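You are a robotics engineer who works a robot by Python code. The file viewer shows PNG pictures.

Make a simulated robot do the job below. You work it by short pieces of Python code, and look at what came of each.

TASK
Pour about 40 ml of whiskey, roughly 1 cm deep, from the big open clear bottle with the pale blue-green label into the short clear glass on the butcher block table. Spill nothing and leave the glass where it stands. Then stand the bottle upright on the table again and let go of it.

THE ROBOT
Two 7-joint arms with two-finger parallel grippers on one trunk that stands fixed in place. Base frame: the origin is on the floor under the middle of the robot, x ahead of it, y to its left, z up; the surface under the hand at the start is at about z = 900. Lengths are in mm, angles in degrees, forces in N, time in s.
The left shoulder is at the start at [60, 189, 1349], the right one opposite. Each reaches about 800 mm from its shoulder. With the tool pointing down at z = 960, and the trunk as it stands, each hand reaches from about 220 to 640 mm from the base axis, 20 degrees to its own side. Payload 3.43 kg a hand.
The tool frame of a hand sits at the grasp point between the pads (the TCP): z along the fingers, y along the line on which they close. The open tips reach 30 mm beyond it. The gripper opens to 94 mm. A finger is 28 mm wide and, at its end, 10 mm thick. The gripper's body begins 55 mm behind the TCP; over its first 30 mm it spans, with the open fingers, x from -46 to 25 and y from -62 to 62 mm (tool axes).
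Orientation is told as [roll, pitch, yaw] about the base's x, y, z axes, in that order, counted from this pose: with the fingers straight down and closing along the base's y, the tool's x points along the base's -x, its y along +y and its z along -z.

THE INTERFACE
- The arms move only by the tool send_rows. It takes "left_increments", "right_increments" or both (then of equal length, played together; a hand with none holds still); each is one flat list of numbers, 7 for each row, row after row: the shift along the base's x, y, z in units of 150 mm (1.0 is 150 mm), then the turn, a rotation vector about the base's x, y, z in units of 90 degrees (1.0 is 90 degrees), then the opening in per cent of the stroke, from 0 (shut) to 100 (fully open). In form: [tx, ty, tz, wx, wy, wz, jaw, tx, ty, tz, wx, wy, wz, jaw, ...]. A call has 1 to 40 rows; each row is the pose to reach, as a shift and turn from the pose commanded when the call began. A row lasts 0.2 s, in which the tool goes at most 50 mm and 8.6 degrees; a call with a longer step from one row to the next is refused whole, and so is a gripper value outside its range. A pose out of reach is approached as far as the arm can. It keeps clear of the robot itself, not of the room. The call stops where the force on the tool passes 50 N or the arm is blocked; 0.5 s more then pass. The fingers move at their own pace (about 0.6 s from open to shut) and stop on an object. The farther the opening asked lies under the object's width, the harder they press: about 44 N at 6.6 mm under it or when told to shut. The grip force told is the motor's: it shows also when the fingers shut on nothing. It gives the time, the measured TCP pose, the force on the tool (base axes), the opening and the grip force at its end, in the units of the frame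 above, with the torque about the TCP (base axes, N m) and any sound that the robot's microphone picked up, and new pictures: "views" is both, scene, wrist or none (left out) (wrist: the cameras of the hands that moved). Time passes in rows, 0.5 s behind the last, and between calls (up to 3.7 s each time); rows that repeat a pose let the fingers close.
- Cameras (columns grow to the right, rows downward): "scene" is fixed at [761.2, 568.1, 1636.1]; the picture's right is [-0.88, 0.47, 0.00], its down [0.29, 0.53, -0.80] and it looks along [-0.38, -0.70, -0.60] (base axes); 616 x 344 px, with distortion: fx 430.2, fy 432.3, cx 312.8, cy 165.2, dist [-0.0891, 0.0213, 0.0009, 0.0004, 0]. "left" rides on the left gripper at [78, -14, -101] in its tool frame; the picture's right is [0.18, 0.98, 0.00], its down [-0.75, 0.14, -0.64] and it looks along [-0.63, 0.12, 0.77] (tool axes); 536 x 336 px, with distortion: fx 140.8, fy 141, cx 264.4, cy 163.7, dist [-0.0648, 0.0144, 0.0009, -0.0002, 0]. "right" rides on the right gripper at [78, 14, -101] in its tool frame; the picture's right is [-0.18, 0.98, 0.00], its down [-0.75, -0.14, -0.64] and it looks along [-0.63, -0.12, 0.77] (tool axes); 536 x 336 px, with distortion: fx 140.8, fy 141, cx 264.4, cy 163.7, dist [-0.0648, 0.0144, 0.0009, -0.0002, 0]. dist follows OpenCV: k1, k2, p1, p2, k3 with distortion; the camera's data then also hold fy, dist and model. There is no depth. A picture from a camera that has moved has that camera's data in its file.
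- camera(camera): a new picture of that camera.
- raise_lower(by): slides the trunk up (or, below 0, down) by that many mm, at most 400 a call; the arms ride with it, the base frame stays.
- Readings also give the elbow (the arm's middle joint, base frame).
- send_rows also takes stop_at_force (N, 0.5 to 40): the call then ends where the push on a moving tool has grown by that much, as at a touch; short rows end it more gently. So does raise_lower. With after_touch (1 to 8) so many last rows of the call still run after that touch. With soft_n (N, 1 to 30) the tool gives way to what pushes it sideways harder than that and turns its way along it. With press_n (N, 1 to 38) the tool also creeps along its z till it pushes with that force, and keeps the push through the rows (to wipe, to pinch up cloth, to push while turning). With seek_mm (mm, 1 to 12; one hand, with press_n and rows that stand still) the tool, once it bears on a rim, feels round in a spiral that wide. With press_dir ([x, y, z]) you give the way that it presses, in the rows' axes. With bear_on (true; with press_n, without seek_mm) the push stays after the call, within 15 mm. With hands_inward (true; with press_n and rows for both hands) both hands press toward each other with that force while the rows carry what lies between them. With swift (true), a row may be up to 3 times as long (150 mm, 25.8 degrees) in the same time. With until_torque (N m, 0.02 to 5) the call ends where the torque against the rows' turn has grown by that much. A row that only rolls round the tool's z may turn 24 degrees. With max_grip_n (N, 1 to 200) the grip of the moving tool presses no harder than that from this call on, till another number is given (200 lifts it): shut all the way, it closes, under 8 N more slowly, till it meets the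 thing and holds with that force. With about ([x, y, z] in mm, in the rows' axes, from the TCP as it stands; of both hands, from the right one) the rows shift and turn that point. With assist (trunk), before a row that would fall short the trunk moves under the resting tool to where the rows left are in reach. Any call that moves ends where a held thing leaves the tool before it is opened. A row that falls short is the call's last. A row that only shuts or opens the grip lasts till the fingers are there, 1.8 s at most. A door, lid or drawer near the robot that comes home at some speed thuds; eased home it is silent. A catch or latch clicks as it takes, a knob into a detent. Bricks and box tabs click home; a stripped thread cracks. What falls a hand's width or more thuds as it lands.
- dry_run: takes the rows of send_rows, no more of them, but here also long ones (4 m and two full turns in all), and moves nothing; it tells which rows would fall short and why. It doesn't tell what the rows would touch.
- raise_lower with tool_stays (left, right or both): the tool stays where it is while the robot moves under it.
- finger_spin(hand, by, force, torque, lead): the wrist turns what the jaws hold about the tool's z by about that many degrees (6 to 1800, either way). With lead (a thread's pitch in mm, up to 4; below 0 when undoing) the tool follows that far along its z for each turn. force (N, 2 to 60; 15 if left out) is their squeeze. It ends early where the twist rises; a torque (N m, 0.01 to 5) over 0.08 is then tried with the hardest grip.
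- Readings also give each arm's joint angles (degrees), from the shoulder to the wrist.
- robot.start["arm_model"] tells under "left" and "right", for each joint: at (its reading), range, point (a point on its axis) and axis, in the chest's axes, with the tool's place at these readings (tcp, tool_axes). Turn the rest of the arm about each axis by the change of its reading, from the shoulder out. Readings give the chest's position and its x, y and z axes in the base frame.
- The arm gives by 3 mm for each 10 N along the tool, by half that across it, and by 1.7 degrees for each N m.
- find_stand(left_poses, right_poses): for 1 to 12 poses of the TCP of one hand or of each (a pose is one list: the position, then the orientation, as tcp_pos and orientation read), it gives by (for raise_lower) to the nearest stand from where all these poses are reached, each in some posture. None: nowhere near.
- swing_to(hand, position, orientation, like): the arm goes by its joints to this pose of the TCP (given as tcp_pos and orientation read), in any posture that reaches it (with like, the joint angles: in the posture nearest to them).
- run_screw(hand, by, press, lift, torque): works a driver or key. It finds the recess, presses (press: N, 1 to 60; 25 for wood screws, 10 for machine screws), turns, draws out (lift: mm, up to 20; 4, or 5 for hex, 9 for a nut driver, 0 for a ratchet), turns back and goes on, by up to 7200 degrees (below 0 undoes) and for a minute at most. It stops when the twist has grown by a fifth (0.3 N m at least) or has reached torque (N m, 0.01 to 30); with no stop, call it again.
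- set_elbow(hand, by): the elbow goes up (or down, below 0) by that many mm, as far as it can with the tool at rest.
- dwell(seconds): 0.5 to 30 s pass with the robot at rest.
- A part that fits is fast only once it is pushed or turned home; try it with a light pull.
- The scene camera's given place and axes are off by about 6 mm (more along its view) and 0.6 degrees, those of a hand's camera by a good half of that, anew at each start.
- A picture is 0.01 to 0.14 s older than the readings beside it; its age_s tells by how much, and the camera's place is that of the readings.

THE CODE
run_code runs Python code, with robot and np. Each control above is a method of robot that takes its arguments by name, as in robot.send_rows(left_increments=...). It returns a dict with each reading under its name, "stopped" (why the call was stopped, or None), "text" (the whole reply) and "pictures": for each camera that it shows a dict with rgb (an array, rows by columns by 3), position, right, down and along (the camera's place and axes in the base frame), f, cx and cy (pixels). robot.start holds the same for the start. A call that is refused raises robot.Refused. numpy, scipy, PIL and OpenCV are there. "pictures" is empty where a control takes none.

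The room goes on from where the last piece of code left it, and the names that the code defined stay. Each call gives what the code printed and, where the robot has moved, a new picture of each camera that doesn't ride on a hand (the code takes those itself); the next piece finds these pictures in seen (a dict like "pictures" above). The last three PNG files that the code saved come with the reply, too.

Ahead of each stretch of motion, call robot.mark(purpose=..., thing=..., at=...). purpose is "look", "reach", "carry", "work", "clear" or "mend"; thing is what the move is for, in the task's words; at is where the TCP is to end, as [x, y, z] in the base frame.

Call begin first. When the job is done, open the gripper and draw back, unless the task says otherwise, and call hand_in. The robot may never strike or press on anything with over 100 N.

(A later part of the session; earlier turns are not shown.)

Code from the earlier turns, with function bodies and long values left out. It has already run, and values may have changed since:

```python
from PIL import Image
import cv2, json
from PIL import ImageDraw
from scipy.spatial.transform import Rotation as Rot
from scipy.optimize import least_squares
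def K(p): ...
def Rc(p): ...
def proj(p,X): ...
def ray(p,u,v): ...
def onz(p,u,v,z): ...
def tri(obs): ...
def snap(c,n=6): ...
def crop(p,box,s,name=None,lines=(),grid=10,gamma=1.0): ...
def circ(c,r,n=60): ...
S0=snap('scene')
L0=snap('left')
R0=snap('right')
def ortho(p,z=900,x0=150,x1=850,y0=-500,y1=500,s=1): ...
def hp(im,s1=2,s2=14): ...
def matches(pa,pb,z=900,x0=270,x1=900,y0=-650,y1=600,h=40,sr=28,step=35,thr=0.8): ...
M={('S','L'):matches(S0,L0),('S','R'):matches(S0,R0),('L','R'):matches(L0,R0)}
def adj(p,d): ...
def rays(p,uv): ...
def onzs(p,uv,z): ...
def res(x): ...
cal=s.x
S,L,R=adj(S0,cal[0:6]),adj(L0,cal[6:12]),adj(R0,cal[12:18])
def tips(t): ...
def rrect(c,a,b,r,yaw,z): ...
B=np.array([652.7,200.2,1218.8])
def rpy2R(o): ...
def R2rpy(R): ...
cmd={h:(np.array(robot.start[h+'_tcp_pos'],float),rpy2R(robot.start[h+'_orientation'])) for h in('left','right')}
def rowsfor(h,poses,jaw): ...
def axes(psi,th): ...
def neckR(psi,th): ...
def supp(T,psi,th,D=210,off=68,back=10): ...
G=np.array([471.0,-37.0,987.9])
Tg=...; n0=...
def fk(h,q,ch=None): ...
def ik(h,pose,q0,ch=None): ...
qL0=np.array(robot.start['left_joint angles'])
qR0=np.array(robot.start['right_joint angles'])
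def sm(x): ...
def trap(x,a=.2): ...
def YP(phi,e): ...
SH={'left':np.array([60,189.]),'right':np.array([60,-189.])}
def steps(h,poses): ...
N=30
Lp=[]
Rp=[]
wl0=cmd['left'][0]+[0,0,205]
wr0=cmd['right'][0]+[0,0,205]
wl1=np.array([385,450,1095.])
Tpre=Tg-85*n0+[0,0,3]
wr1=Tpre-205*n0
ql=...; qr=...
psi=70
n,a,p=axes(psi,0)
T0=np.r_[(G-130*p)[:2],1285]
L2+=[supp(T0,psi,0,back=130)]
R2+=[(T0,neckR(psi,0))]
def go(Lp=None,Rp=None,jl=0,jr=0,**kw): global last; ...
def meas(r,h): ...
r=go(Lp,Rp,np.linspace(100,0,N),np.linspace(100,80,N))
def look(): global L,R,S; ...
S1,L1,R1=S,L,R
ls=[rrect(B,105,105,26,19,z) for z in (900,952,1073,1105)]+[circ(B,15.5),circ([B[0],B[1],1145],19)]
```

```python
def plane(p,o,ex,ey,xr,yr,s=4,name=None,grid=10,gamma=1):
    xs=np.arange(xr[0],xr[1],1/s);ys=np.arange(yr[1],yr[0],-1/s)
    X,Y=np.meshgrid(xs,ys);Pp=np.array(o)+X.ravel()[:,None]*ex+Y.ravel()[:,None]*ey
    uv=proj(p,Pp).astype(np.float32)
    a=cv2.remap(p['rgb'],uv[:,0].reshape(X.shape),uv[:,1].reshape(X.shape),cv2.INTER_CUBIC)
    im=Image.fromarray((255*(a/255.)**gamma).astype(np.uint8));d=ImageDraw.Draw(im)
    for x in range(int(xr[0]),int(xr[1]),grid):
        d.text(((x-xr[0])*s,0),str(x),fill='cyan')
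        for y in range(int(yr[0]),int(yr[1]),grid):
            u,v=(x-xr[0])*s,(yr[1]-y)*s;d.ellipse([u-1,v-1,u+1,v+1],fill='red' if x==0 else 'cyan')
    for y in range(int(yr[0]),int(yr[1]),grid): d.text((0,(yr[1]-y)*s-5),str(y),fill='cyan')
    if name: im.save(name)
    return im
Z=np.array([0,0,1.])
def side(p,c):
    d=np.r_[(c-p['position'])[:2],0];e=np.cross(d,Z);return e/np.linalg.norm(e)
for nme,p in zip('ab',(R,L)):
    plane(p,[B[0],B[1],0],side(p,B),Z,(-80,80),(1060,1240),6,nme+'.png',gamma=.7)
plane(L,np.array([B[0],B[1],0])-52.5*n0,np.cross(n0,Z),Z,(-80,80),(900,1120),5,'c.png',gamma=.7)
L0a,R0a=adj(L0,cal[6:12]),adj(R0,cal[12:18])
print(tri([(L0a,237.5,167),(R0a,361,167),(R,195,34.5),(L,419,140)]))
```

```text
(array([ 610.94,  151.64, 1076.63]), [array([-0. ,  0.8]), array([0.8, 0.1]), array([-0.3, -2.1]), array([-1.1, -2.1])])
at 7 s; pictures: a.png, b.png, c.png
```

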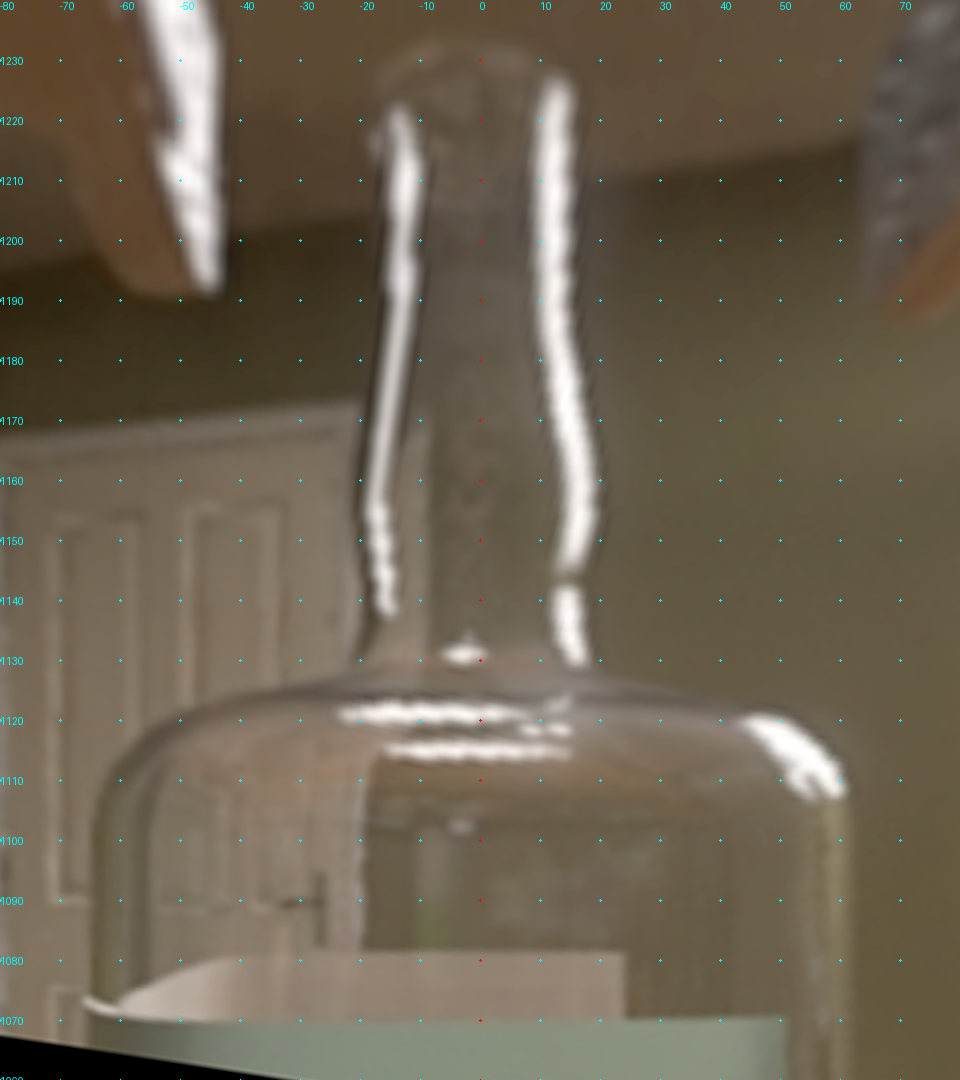

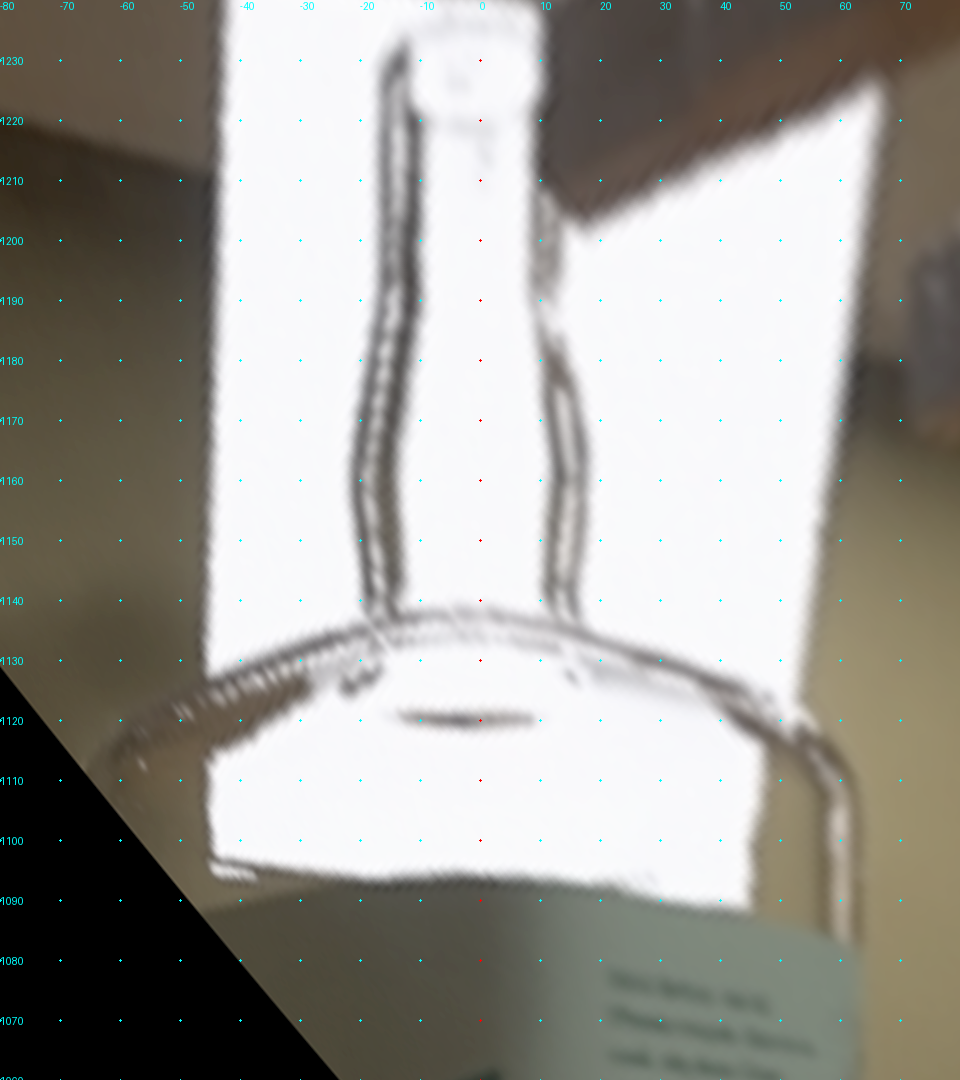

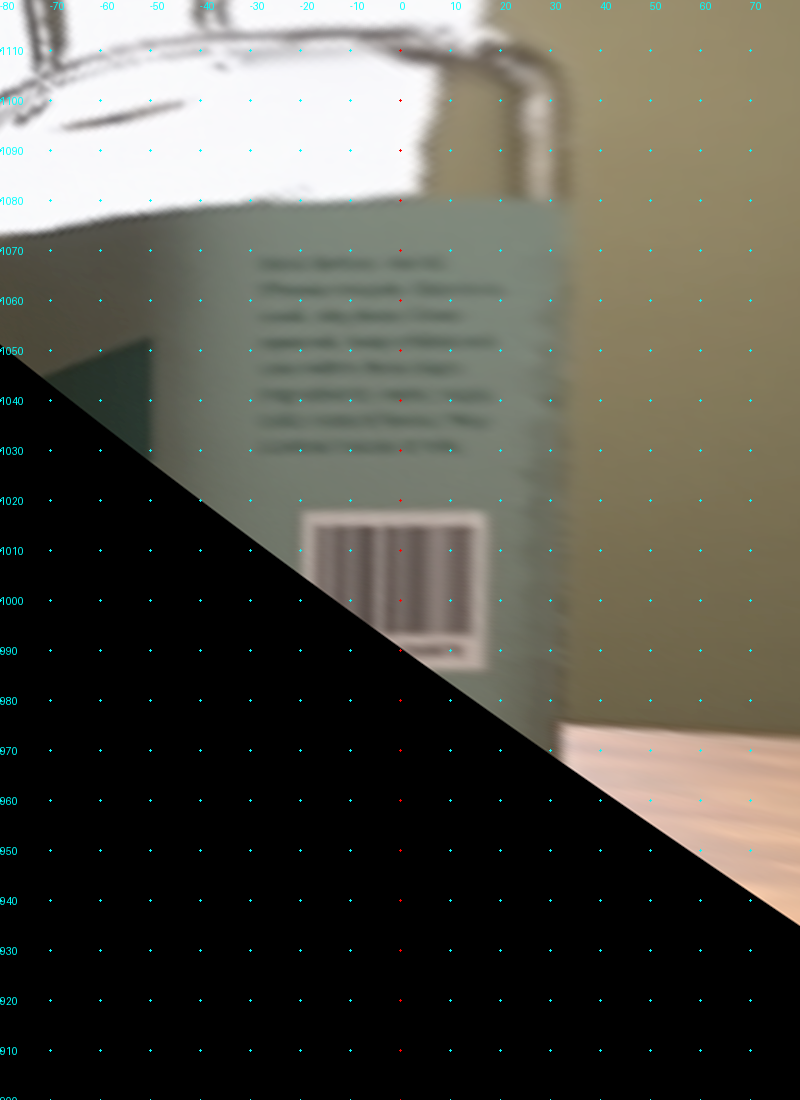

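```python
def unadj(p,d):
    q=dict(p);R_=Rot.from_rotvec(-np.radians(d[3:6])).as_matrix()@Rc(p)
    q['right'],q['down'],q['along']=R_;q['position']=p['position']-d[:3]@R_;return q
L1r,R1r=unadj(L1,cal[6:12]),unadj(R1,cal[12:18])
B0=np.array([B[0],B[1],0])
bc=proj(L1,B0-52.5*n0-1.2*np.cross(n0,Z)+1002*Z)[0]
lc=proj(R1,B0+51*side(R1,B)+1070.5*Z)[0]
nR=proj(R1,B0-.7*side(R1,B)+1158*Z)[0];nL=proj(L1,B0-1.7*side(L1,B)+1160*Z)[0]
mR=proj(R1,B0-1*side(R1,B)+1222*Z)[0]
pts3=[[('S',299.8,222),('L',184.2,107.2),('R',301.8,127.3)],[('S',253.2,253.7),('R',400,208),('R1',*mR)],
 [('L',237.5,167),('R',361,167),('R1',*lc)],[('L',249.5,153),('R',360.3,150.3),('L1',*bc)],[('R1',*nR),('L1',*nL)]]
st={h:meas(robot.start,h) for h in('left','right')};r1={h:meas(r,h) for h in('left','right')}
tipobs=[('L','left',1,-1,218,121.5),('L','left',-1,-1,218.3,145),('L','left',1,1,313.3,138.3),('L','left',-1,1,303,159),
('R','right',1,1,305.3,123.3),('R','right',-1,1,305,146),('R','right',1,-1,214.8,139.5),('R','right',-1,-1,223.3,160)]
def res2(x,out=False):
    C={'S':adj(S0,x[0:6]),'L':adj(L0,x[6:12]),'R':adj(R0,x[12:18]),'L1':adj(L1r,x[6:12]),'R1':adj(R1r,x[12:18])};z=x[18]
    r=[x[0:3]/[3.5,3.5,6],x[3:6]/.35,x[6:9]/[2,2,3.5],x[9:12]/.2,x[12:15]/[2,2,3.5],x[15:18]/.2,[(z-900)/4],x[19:22]/1.5]
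    for (a,b),m in M.items():
        e=(onzs(C[a],m[:,:2],z)-onzs(C[b],m[:,2:],z))[:,:2].ravel()/1
        r.append(np.sign(e)*np.sqrt(np.log1p(e*e)))
    Xs=[]
    for o in pts3:
        X,_=tri([(C[c],u,v) for c,u,v in o]);Xs.append(X)
        for c,u,v in o: r.append((proj(C[c],X)[0]-[u,v])/.6)
    r.append((Xs[1]-Xs[4])[:2]/.7)
    for c,h,sx,sy,u,v in tipobs:
        r.append((proj(C[c],st[h][0]+st[h][1]@[sx*(14+x[19]),sy*(47+x[20]),30+x[21]])[0]-[u,v])/.7)
    # right finger end faces in the scene picture
    a=proj(C['S'],[r1['right'][0]+r1['right'][1]@[0,s*42.8,30] for s in(1,-1)]).mean(0)
    r.append((a-[(262.6+305.5)/2,(235.7+267.5)/2])/.6)
    if out: return Xs
    return np.concatenate(r)
s=least_squares(res2,np.r_[cal[:19],0,0,0]);print(s.x,s.fun[-50:]);print(np.sqrt(np.diag(np.linalg.inv(s.jac.T@s.jac))))
Xs=res2(s.x,True);print(Xs)
```

```text
[  4.62  -2.54   3.36  -0.42   0.3   -0.63  -0.37  -0.34   3.1   -0.    -0.22   0.18   2.38  -0.59  -3.31   0.21  -0.36  -0.01 898.85   0.02   1.71
  -0.37] [ 0.19  0.02  0.44 -0.44  0.65  0.36 -0.46  0.08  0.4   0.17  0.43  0.13 -0.76 -0.21 -0.17  0.58  0.63 -0.32 -3.06 -2.13  0.16  0.13  0.15  0.18
 -1.04 -1.34 -0.15 -0.31 -0.25  0.17 -1.85 -0.69 -1.48 -0.11 -1.18  0.92 -1.36 -0.24 -0.19 -0.07 -0.16  0.85  0.28  0.87  0.36 -0.66  1.14 -1.75
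  0.84  1.76]
[1.04 0.76 1.13 0.04 0.06 0.05 0.39 0.57 0.39 0.06 0.06 0.05 0.35 0.6  0.6  0.04 0.06 0.05 0.71 0.31 0.38 0.99]
[array([470.22, -34.63, 990.37]), array([ 650.29,  202.63, 1220.54]), array([ 608.27,  152.72, 1077.29]), array([ 598.76,  186.13, 1000.54]), array([ 651.59,  203.11, 1157.64])]
at 7 s; pictures: none, as the robot has not moved
```

```python
cal=s.x.copy();B=np.array([651.2,202.6,1221]);G=np.array([470.3,-35,990.3])
Tg=np.array([B[0],B[1],1154.])+1.5*n0
robot.mark(purpose='reach',thing='big open clear bottle with the pale blue-green label',at=[float(v) for v in Tg])
p0=cmd['right'][0]
Rp=[(p0+(Tg-p0)*np.array([sm(t),sm(t),sm(t/.75)]),neckR(19,0)) for t in np.arange(1,8)/7]+[(Tg,neckR(19,0))]*3
r=go(None,Rp,jr=[80,80,78,74,70,64,56,46,36,0],max_grip_n=200)
look();S2,L2_,R2_=S,L,R
crop(R,(0,0,536,336),3,'a.png',grid=20)
plane(L,[B[0],B[1],0],side(L,B),Z,(-80,80),(1060,1240),6,'b.png',gamma=.7)
crop(S,(200,200,380,344),7,'c.png',lines=[circ(B,15.5)])
```

```text
time_s: 10.3
left_tcp_pos: [376.9, 245.3, 1096.6]
left_orientation: [178.8, -89.8, 89.1]
left_force: [0.4, -0.2, 0.7]
left_mean force: [0.03, 0.2, 0.31]
left_torque: [0.02, -0.01, 0.01]
left_finger_gap: 0.0
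left_grasp_force: 33.7
left_joint angles: [38.8, 69.0, 29.3, 64.4, -129.6, -101.3, 13.2]
left_elbow: [293.3, 376.0, 1346.0]
right_tcp_pos: [652.5, 203.9, 1155.7]
right_orientation: [-91.3, -89.8, 110.3]
right_force: [-0.3, 2.0, 1.8]
right_mean force: [-0.47, 1.26, 1.31]
right_torque: [-0.15, 0.06, 0.03]
right_finger_gap: 42.7
right_grasp_force: 36.6
right_joint angles: [-39.3, 84.2, -2.3, 60.4, 25.1, -55.2, -15.1]
right_elbow: [308.3, 15.3, 1348.7]
right joints allow a turn about the tool's z of: [190.0, -150.0]
trunk travel left (down, up): [-918.0, 72.0]
chest position: [2.9, 2.7, 1345.7]
chest axes: [[1.0, 0.0001, -0.0017], [-0.0001, 1.0, -0.0021], [0.0017, 0.0021, 1.0]]
at 10 s; pictures: scene, a.png, b.png, c.png
```

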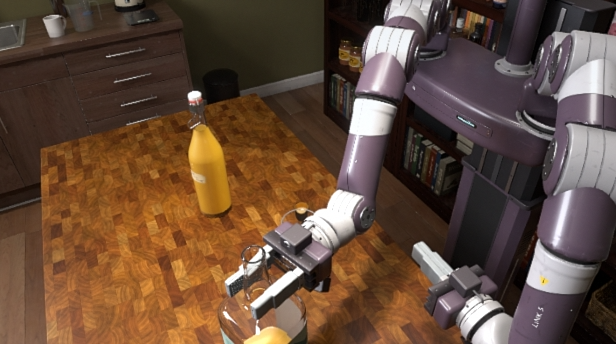

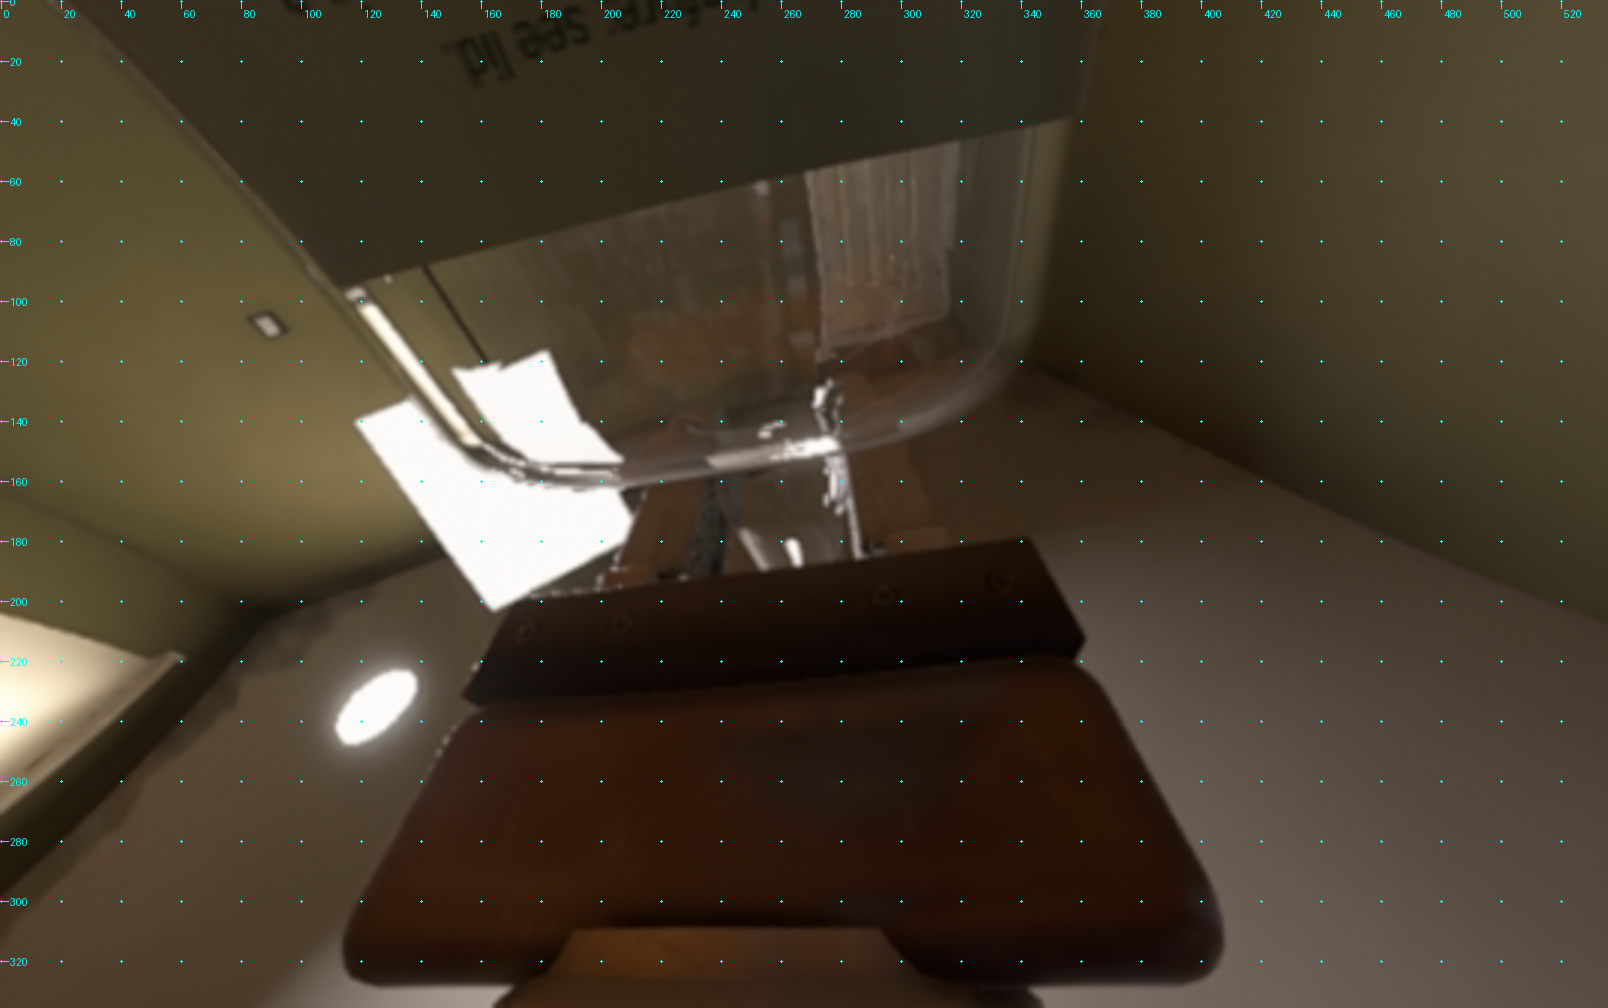

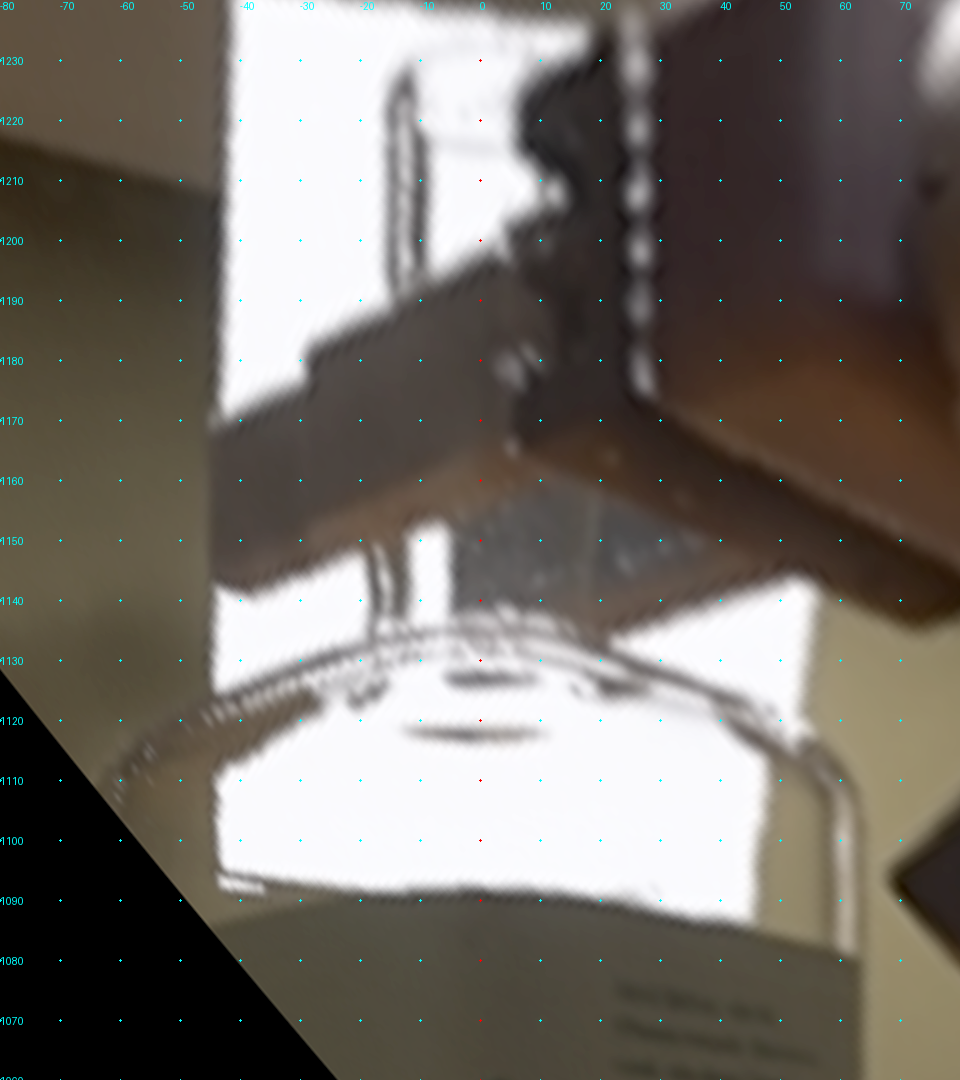

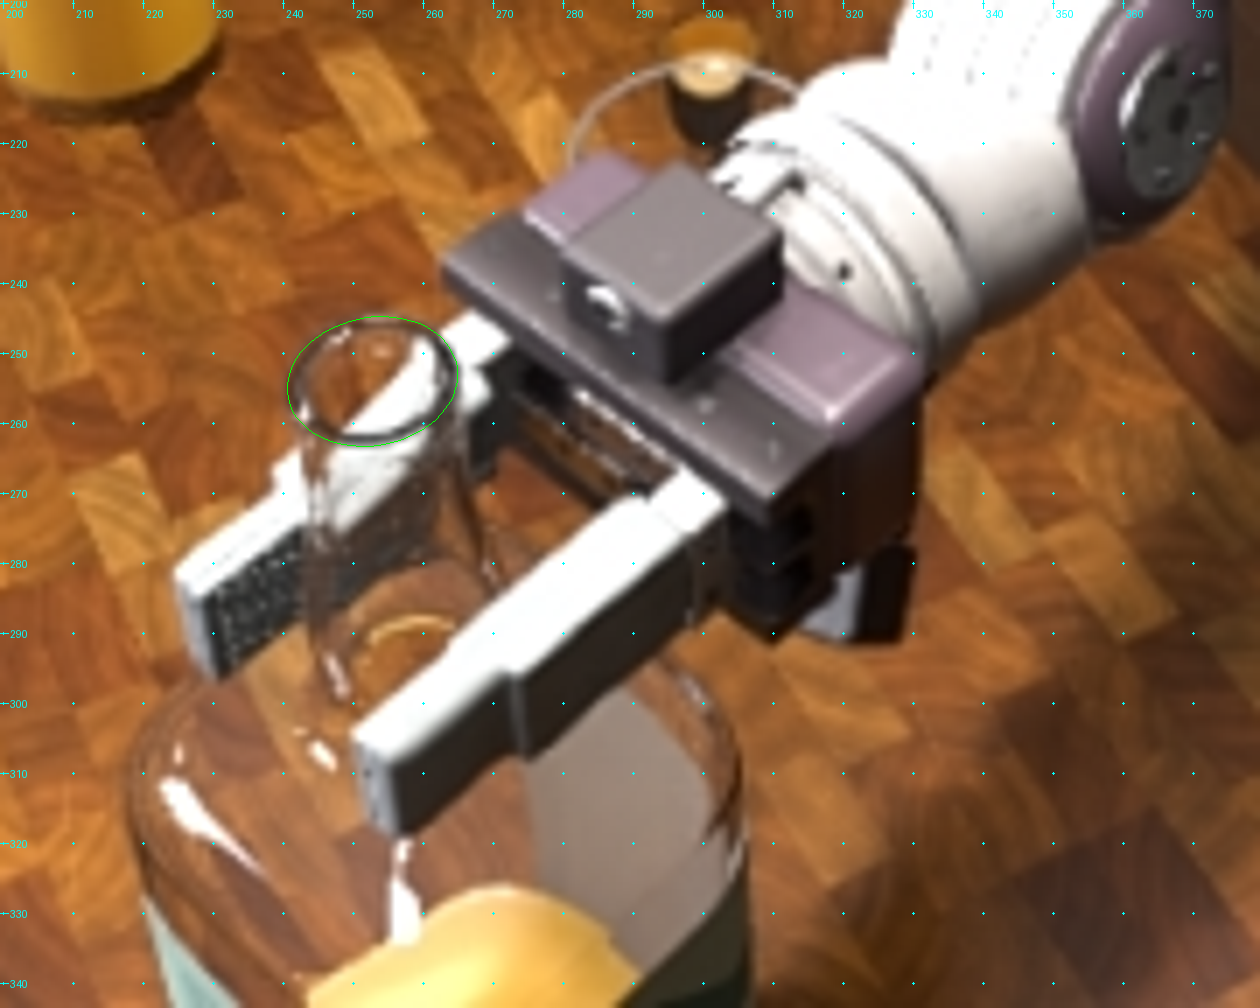

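```python
Tgm=meas(r,'right')
T1=Tg+[-22,-12,70]
robot.mark(purpose='carry',thing='big open clear bottle with the pale blue-green label',at=[float(v) for v in T1])
Rp=[(Tg+(T1-Tg)*np.array([sm((t-.35)/.65),sm((t-.35)/.65),sm(t)]),neckR(19,0)) for t in np.arange(1,9)/8]
r=go(None,Rp,jr=0)
look();S3,L3,R3=S,L,R
Tm,Rm=meas(r,'right')
def held(X,pose): return (np.atleast_2d(X)-Tgm[0])@Tgm[1]@pose[1].T+pose[0]
model=[rrect(B,105,105,26,19,z) for z in (899,955,1077,1105)]+[circ(B,15.5),circ([B[0],B[1],1157],19.5)]
ls=[held(m,(Tm,Rm)) for m in model]
crop(R,(0,0,536,336),3,'a.png',grid=20)
crop(L,(336,0,536,260),4,'b.png',grid=20,lines=ls[2:])
crop(S,(200,170,380,344),6,'c.png',lines=ls)
```

```text
time_s: 12.9
left_tcp_pos: [376.7, 246.4, 1096.0]
left_orientation: [-170.1, -89.9, 78.0]
left_force: [0.5, 0.3, 0.3]
left_torque: [0.02, 0.04, 0.02]
left_finger_gap: 0.0
left_grasp_force: 33.8
left_joint angles: [38.9, 68.7, 29.5, 64.6, -129.7, -101.3, 13.0]
left_elbow: [295.9, 379.2, 1348.1]
right_tcp_pos: [628.0, 191.5, 1225.2]
right_orientation: [-21.6, -89.9, 40.6]
right_force: [-0.4, -1.0, -12.7]
right_torque: [-0.03, 0.0, 0.0]
right_finger_gap: 42.7
right_grasp_force: 37.1
right_joint angles: [-40.0, 66.6, 1.8, 78.4, 24.8, -59.4, -13.3]
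right_elbow: [294.6, 7.9, 1433.5]
right joints allow a turn about the tool's z of: [180.0, -150.0]
trunk travel left (down, up): [-918.0, 72.0]
chest position: [4.9, 3.0, 1345.8]
chest axes: [[1.0, 0.0, -0.0035], [0.0, 1.0, -0.0023], [0.0035, 0.0023, 1.0]]
at 13 s; pictures: scene, a.png, b.png, c.png
```

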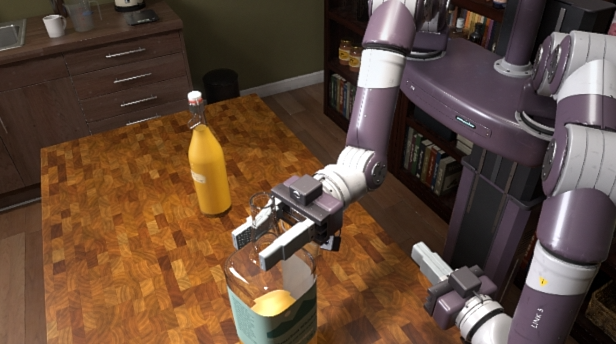

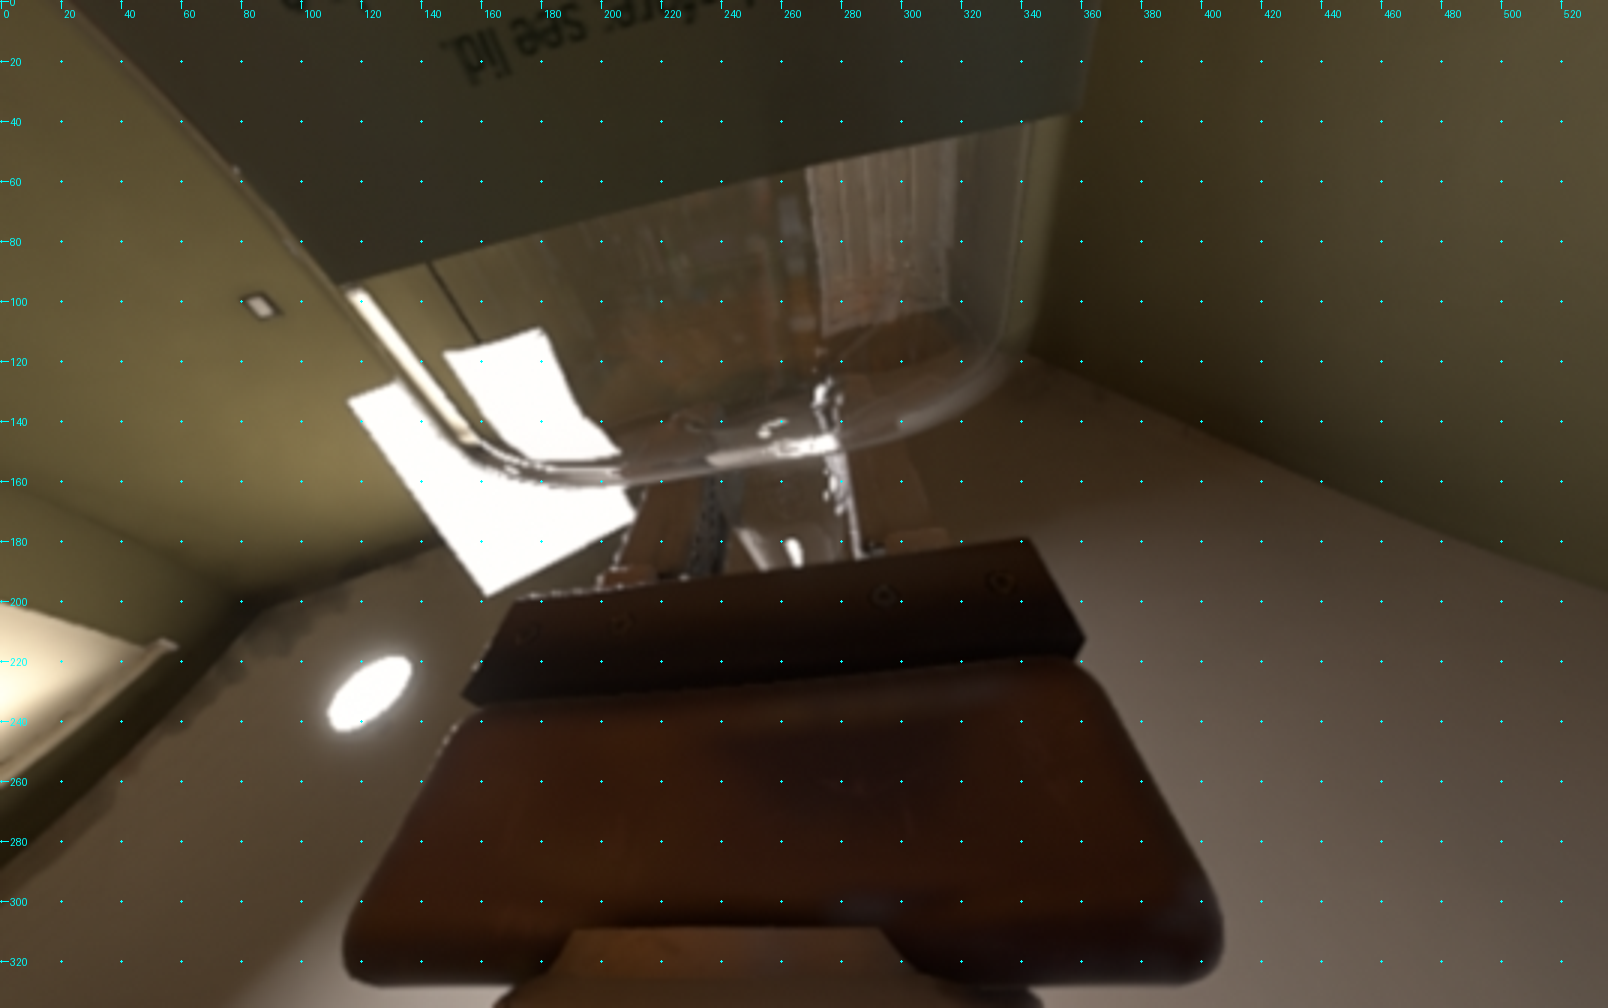

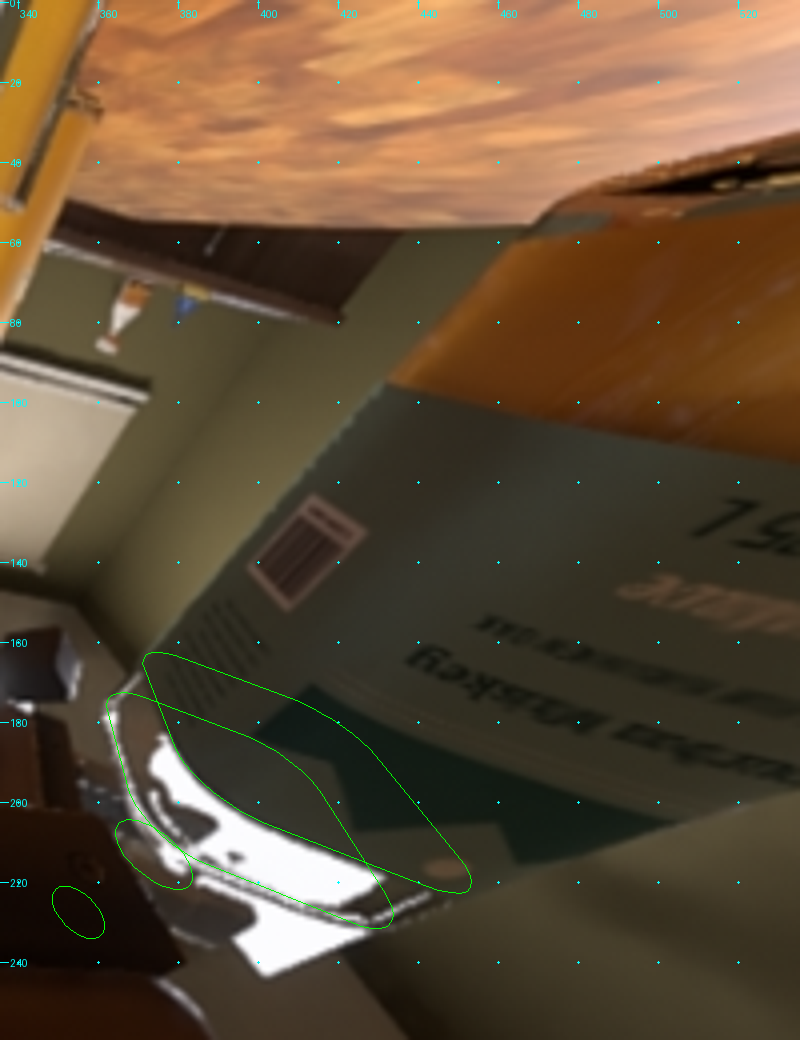

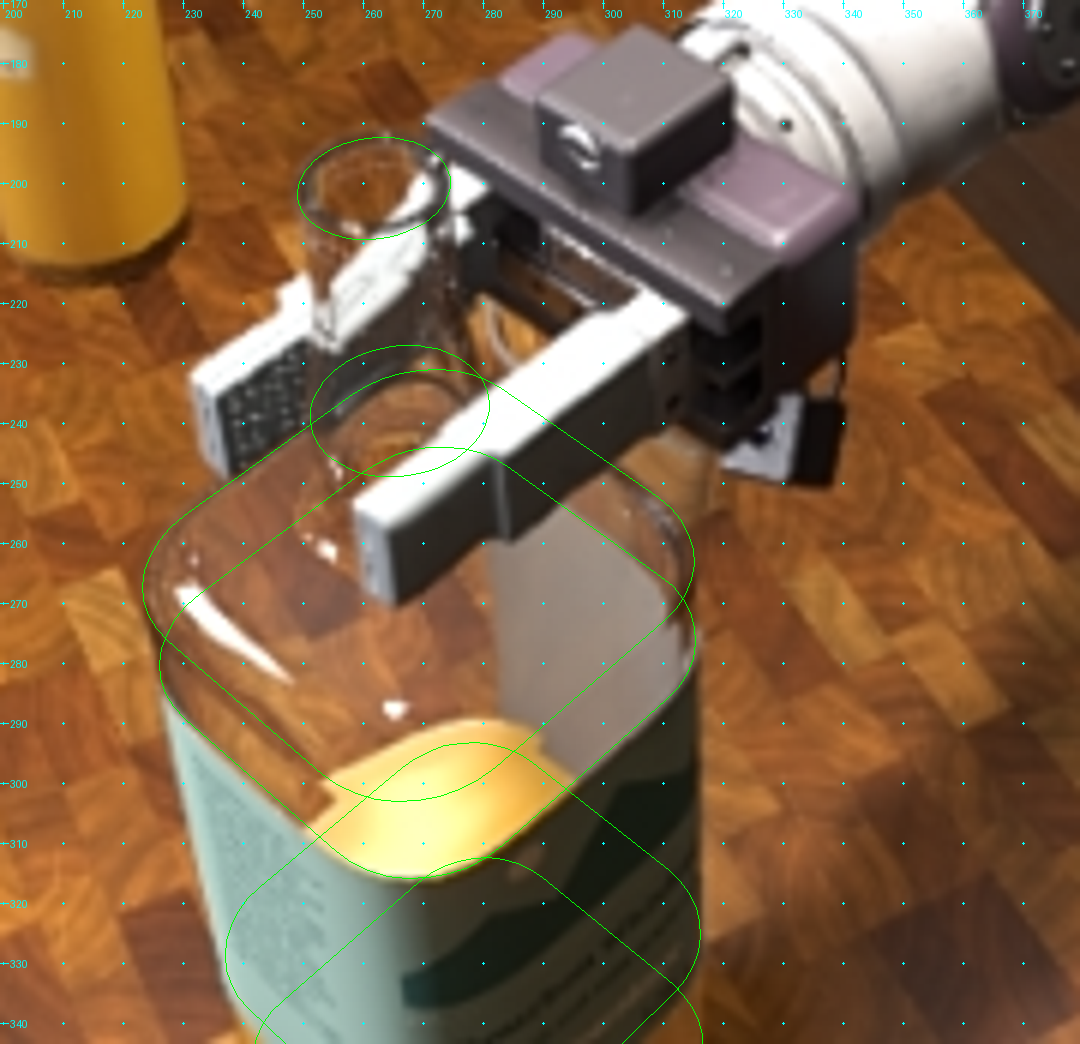

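```python
L1=adj(L1r,cal[6:12])
X,e=tri([(S,466,121.5),(L1,152,136)]);print('logo',X,e)
for v in (1150,1165,1180): print(v,onz(L1,143,118,v))
plane(L1,r1['left'][0]+14*r1['left'][1][:,0],r1['left'][1][:,1],r1['left'][1][:,2],(-40,40),(-60,40),8,'a.png',grid=5,gamma=.5)
psi=70;n,a,p=axes(psi,0);D=195
T0=np.r_[(G-135*p)[:2],1272]
N=26;Rp=[];Lp=[]
l0=cmd['left'][0];l1=supp(T0,psi,0,D,77,7)[0];c1=l0+[50,-15,0];c2=l1+130*n+12*p
def sdf(X,T,ps,th):
    n_,a_,q_=axes(ps,th);d=np.atleast_2d(X)-T;u=np.abs(np.c_[d@n_,d@q_])-26.5
    s=np.linalg.norm(np.maximum(u,0),axis=1)+np.minimum(u.max(1),0)-26;h=np.abs(d@a_+143)-114
    return np.where((h>0),np.hypot(np.maximum(s,0),h),s)
handpts=np.array([[x,y,z] for x in(-14,14) for y in(-14,14) for z in(30,0,-20,-40)]+[[x,y,z] for x in(-25,25) for y in(-52,-25,0,25,52) for z in(-55,-100)]+[[-46,0,-55],[90,0,-85]])
for i in range(1,N+1):
    t=i/N;u=sm(t/.8)
    T=T1+(T0-T1)*np.array([u,u,sm(t/.3)]);ps=19+(psi-19)*u
    Rp.append((T,neckR(ps,0)))
    v=sm((t-.3)/.7)
    P_=(1-v)**3*l0+3*v*(1-v)**2*c1+3*v*v*(1-v)*c2+v**3*l1
    Lp.append((P_,YP(-92-18*sm(v/.7),90)))
    print(T.round(),P_.round(),sdf(handpts@Lp[-1][1].T+P_,T,ps,0).min().round())
print(steps('left',Lp),steps('right',Rp))
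print(robot.dry_run(left_increments=rowsfor('left',Lp,0),right_increments=rowsfor('right',Rp,0))['text'])
```

```text
logo [ 149.88   83.05 1205.68] [array([5. , 0.1]), array([ 4.7, -1.6])]
1150 [ 163.96  119.52 1150.  ]
1165 [ 140.68   93.48 1165.  ]
1180 [ 117.41   67.44 1180.  ]
[ 629.  190. 1226.] [ 378.  245. 1095.] 161.0
[ 623.  186. 1232.] [ 378.  245. 1095.] 158.0
[ 614.  181. 1240.] [ 378.  245. 1095.] 154.0
[ 603.  174. 1249.] [ 378.  245. 1095.] 150.0
[ 589.  165. 1258.] [ 378.  245. 1095.] 141.0
[ 573.  155. 1266.] [ 378.  245. 1095.] 128.0
[ 555.  144. 1271.] [ 378.  245. 1095.] 116.0
[ 536.  132. 1272.] [ 378.  245. 1095.] 107.0
[ 516.  119. 1272.] [ 380.  245. 1095.] 99.0
[ 495.  106. 1272.] [ 384.  243. 1095.] 92.0
[ 475.   93. 1272.] [ 390.  239. 1095.] 79.0
[ 454.   81. 1272.] [ 398.  234. 1094.] 68.0
[ 434.   68. 1272.] [ 406.  225. 1093.] 63.0
[ 415.   56. 1272.] [ 415.  212. 1092.] 63.0
[ 398.   45. 1272.] [ 424.  196. 1090.] 63.0
[ 382.   35. 1272.] [ 432.  177. 1088.] 64.0
[ 369.   27. 1272.] [ 438.  155. 1086.] 61.0
[ 358.   20. 1272.] [ 442.  130. 1084.] 51.0
[ 350.   15. 1272.] [ 444.  105. 1082.] 37.0
[ 345.   12. 1272.] [ 443.   80. 1080.] 24.0
[ 343.   11. 1272.] [ 439.   57. 1079.] 13.0
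[ 343.   11. 1272.] [ 434.   35. 1078.] 11.0
[ 343.   11. 1272.] [ 429.   17. 1077.] 12.0
[ 343.   11. 1272.] [ 423.    3. 1077.] 11.0
[ 343.   11. 1272.] [ 420.   -5. 1077.] 11.0
[ 343.   11. 1272.] [ 418.   -9. 1077.] 9.0
(np.float64(25.281517991351425), np.float64(3.054321176524371)) (np.float64(24.41742462840345), np.float64(3.6747108983841614))
every row is in reach
at 13 s; pictures: scene, a.png
```

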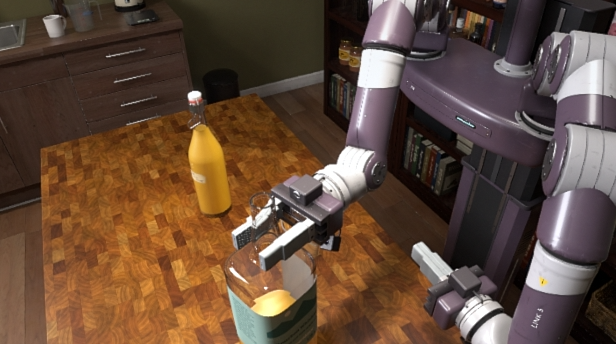

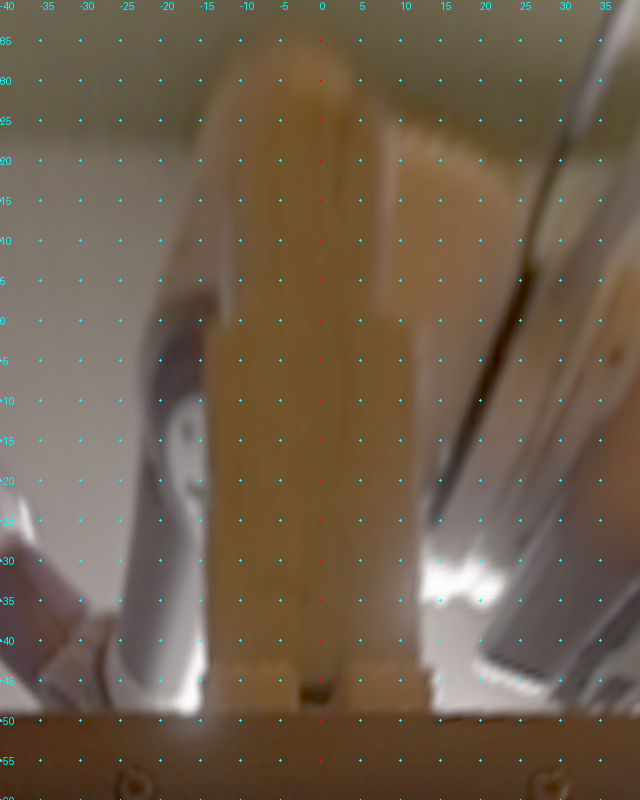

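```python
robot.mark(purpose='carry',thing='big open clear bottle with the pale blue-green label',at=[float(v) for v in T0])
r=go(Lp,Rp,0,0)
look();S4,L4,R4=S,L,R;r4=r
ls=[held(m,meas(r,'right')) for m in model]
crop(R,(0,0,536,336),3,'a.png',grid=20)
crop(L,(0,0,536,336),3,'b.png',grid=20,lines=ls[1:])
crop(S,(260,90,480,330),5,'c.png',lines=ls)
```

```text
time_s: 19.1
left_tcp_pos: [416.5, -7.1, 1080.3]
left_orientation: [130.3, -89.8, 119.8]
left_force: [0.1, -0.3, -0.1]
left_torque: [0.01, -0.01, -0.01]
left_finger_gap: 0.0
left_grasp_force: 34.2
left_joint angles: [-0.4, 75.0, 26.4, 59.2, -108.6, -96.5, 17.9]
left_elbow: [361.7, 187.4, 1324.8]
right_tcp_pos: [343.8, 11.9, 1273.0]
right_orientation: [30.1, -90.1, 40.0]
right_force: [0.3, -0.6, -13.5]
right_torque: [-0.06, 0.0, 0.0]
right_finger_gap: 42.7
right_grasp_force: 37.1
right_joint angles: [-2.0, 29.2, 27.1, 134.9, -68.4, -94.2, -10.6]
right_elbow: [291.4, -179.7, 1544.7]
left joints allow a turn about the tool's z of: [200.0, -150.0]
right joints allow a turn about the tool's z of: [180.0, -180.0]
trunk travel left (down, up): [-918.0, 72.0]
chest position: [3.8, 0.9, 1348.5]
chest axes: [[1.0, 0.0, -0.0028], [0.0, 1.0, -0.0002], [0.0028, 0.0002, 1.0]]
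at 19 s; pictures: scene, a.png, b.png, c.png
```

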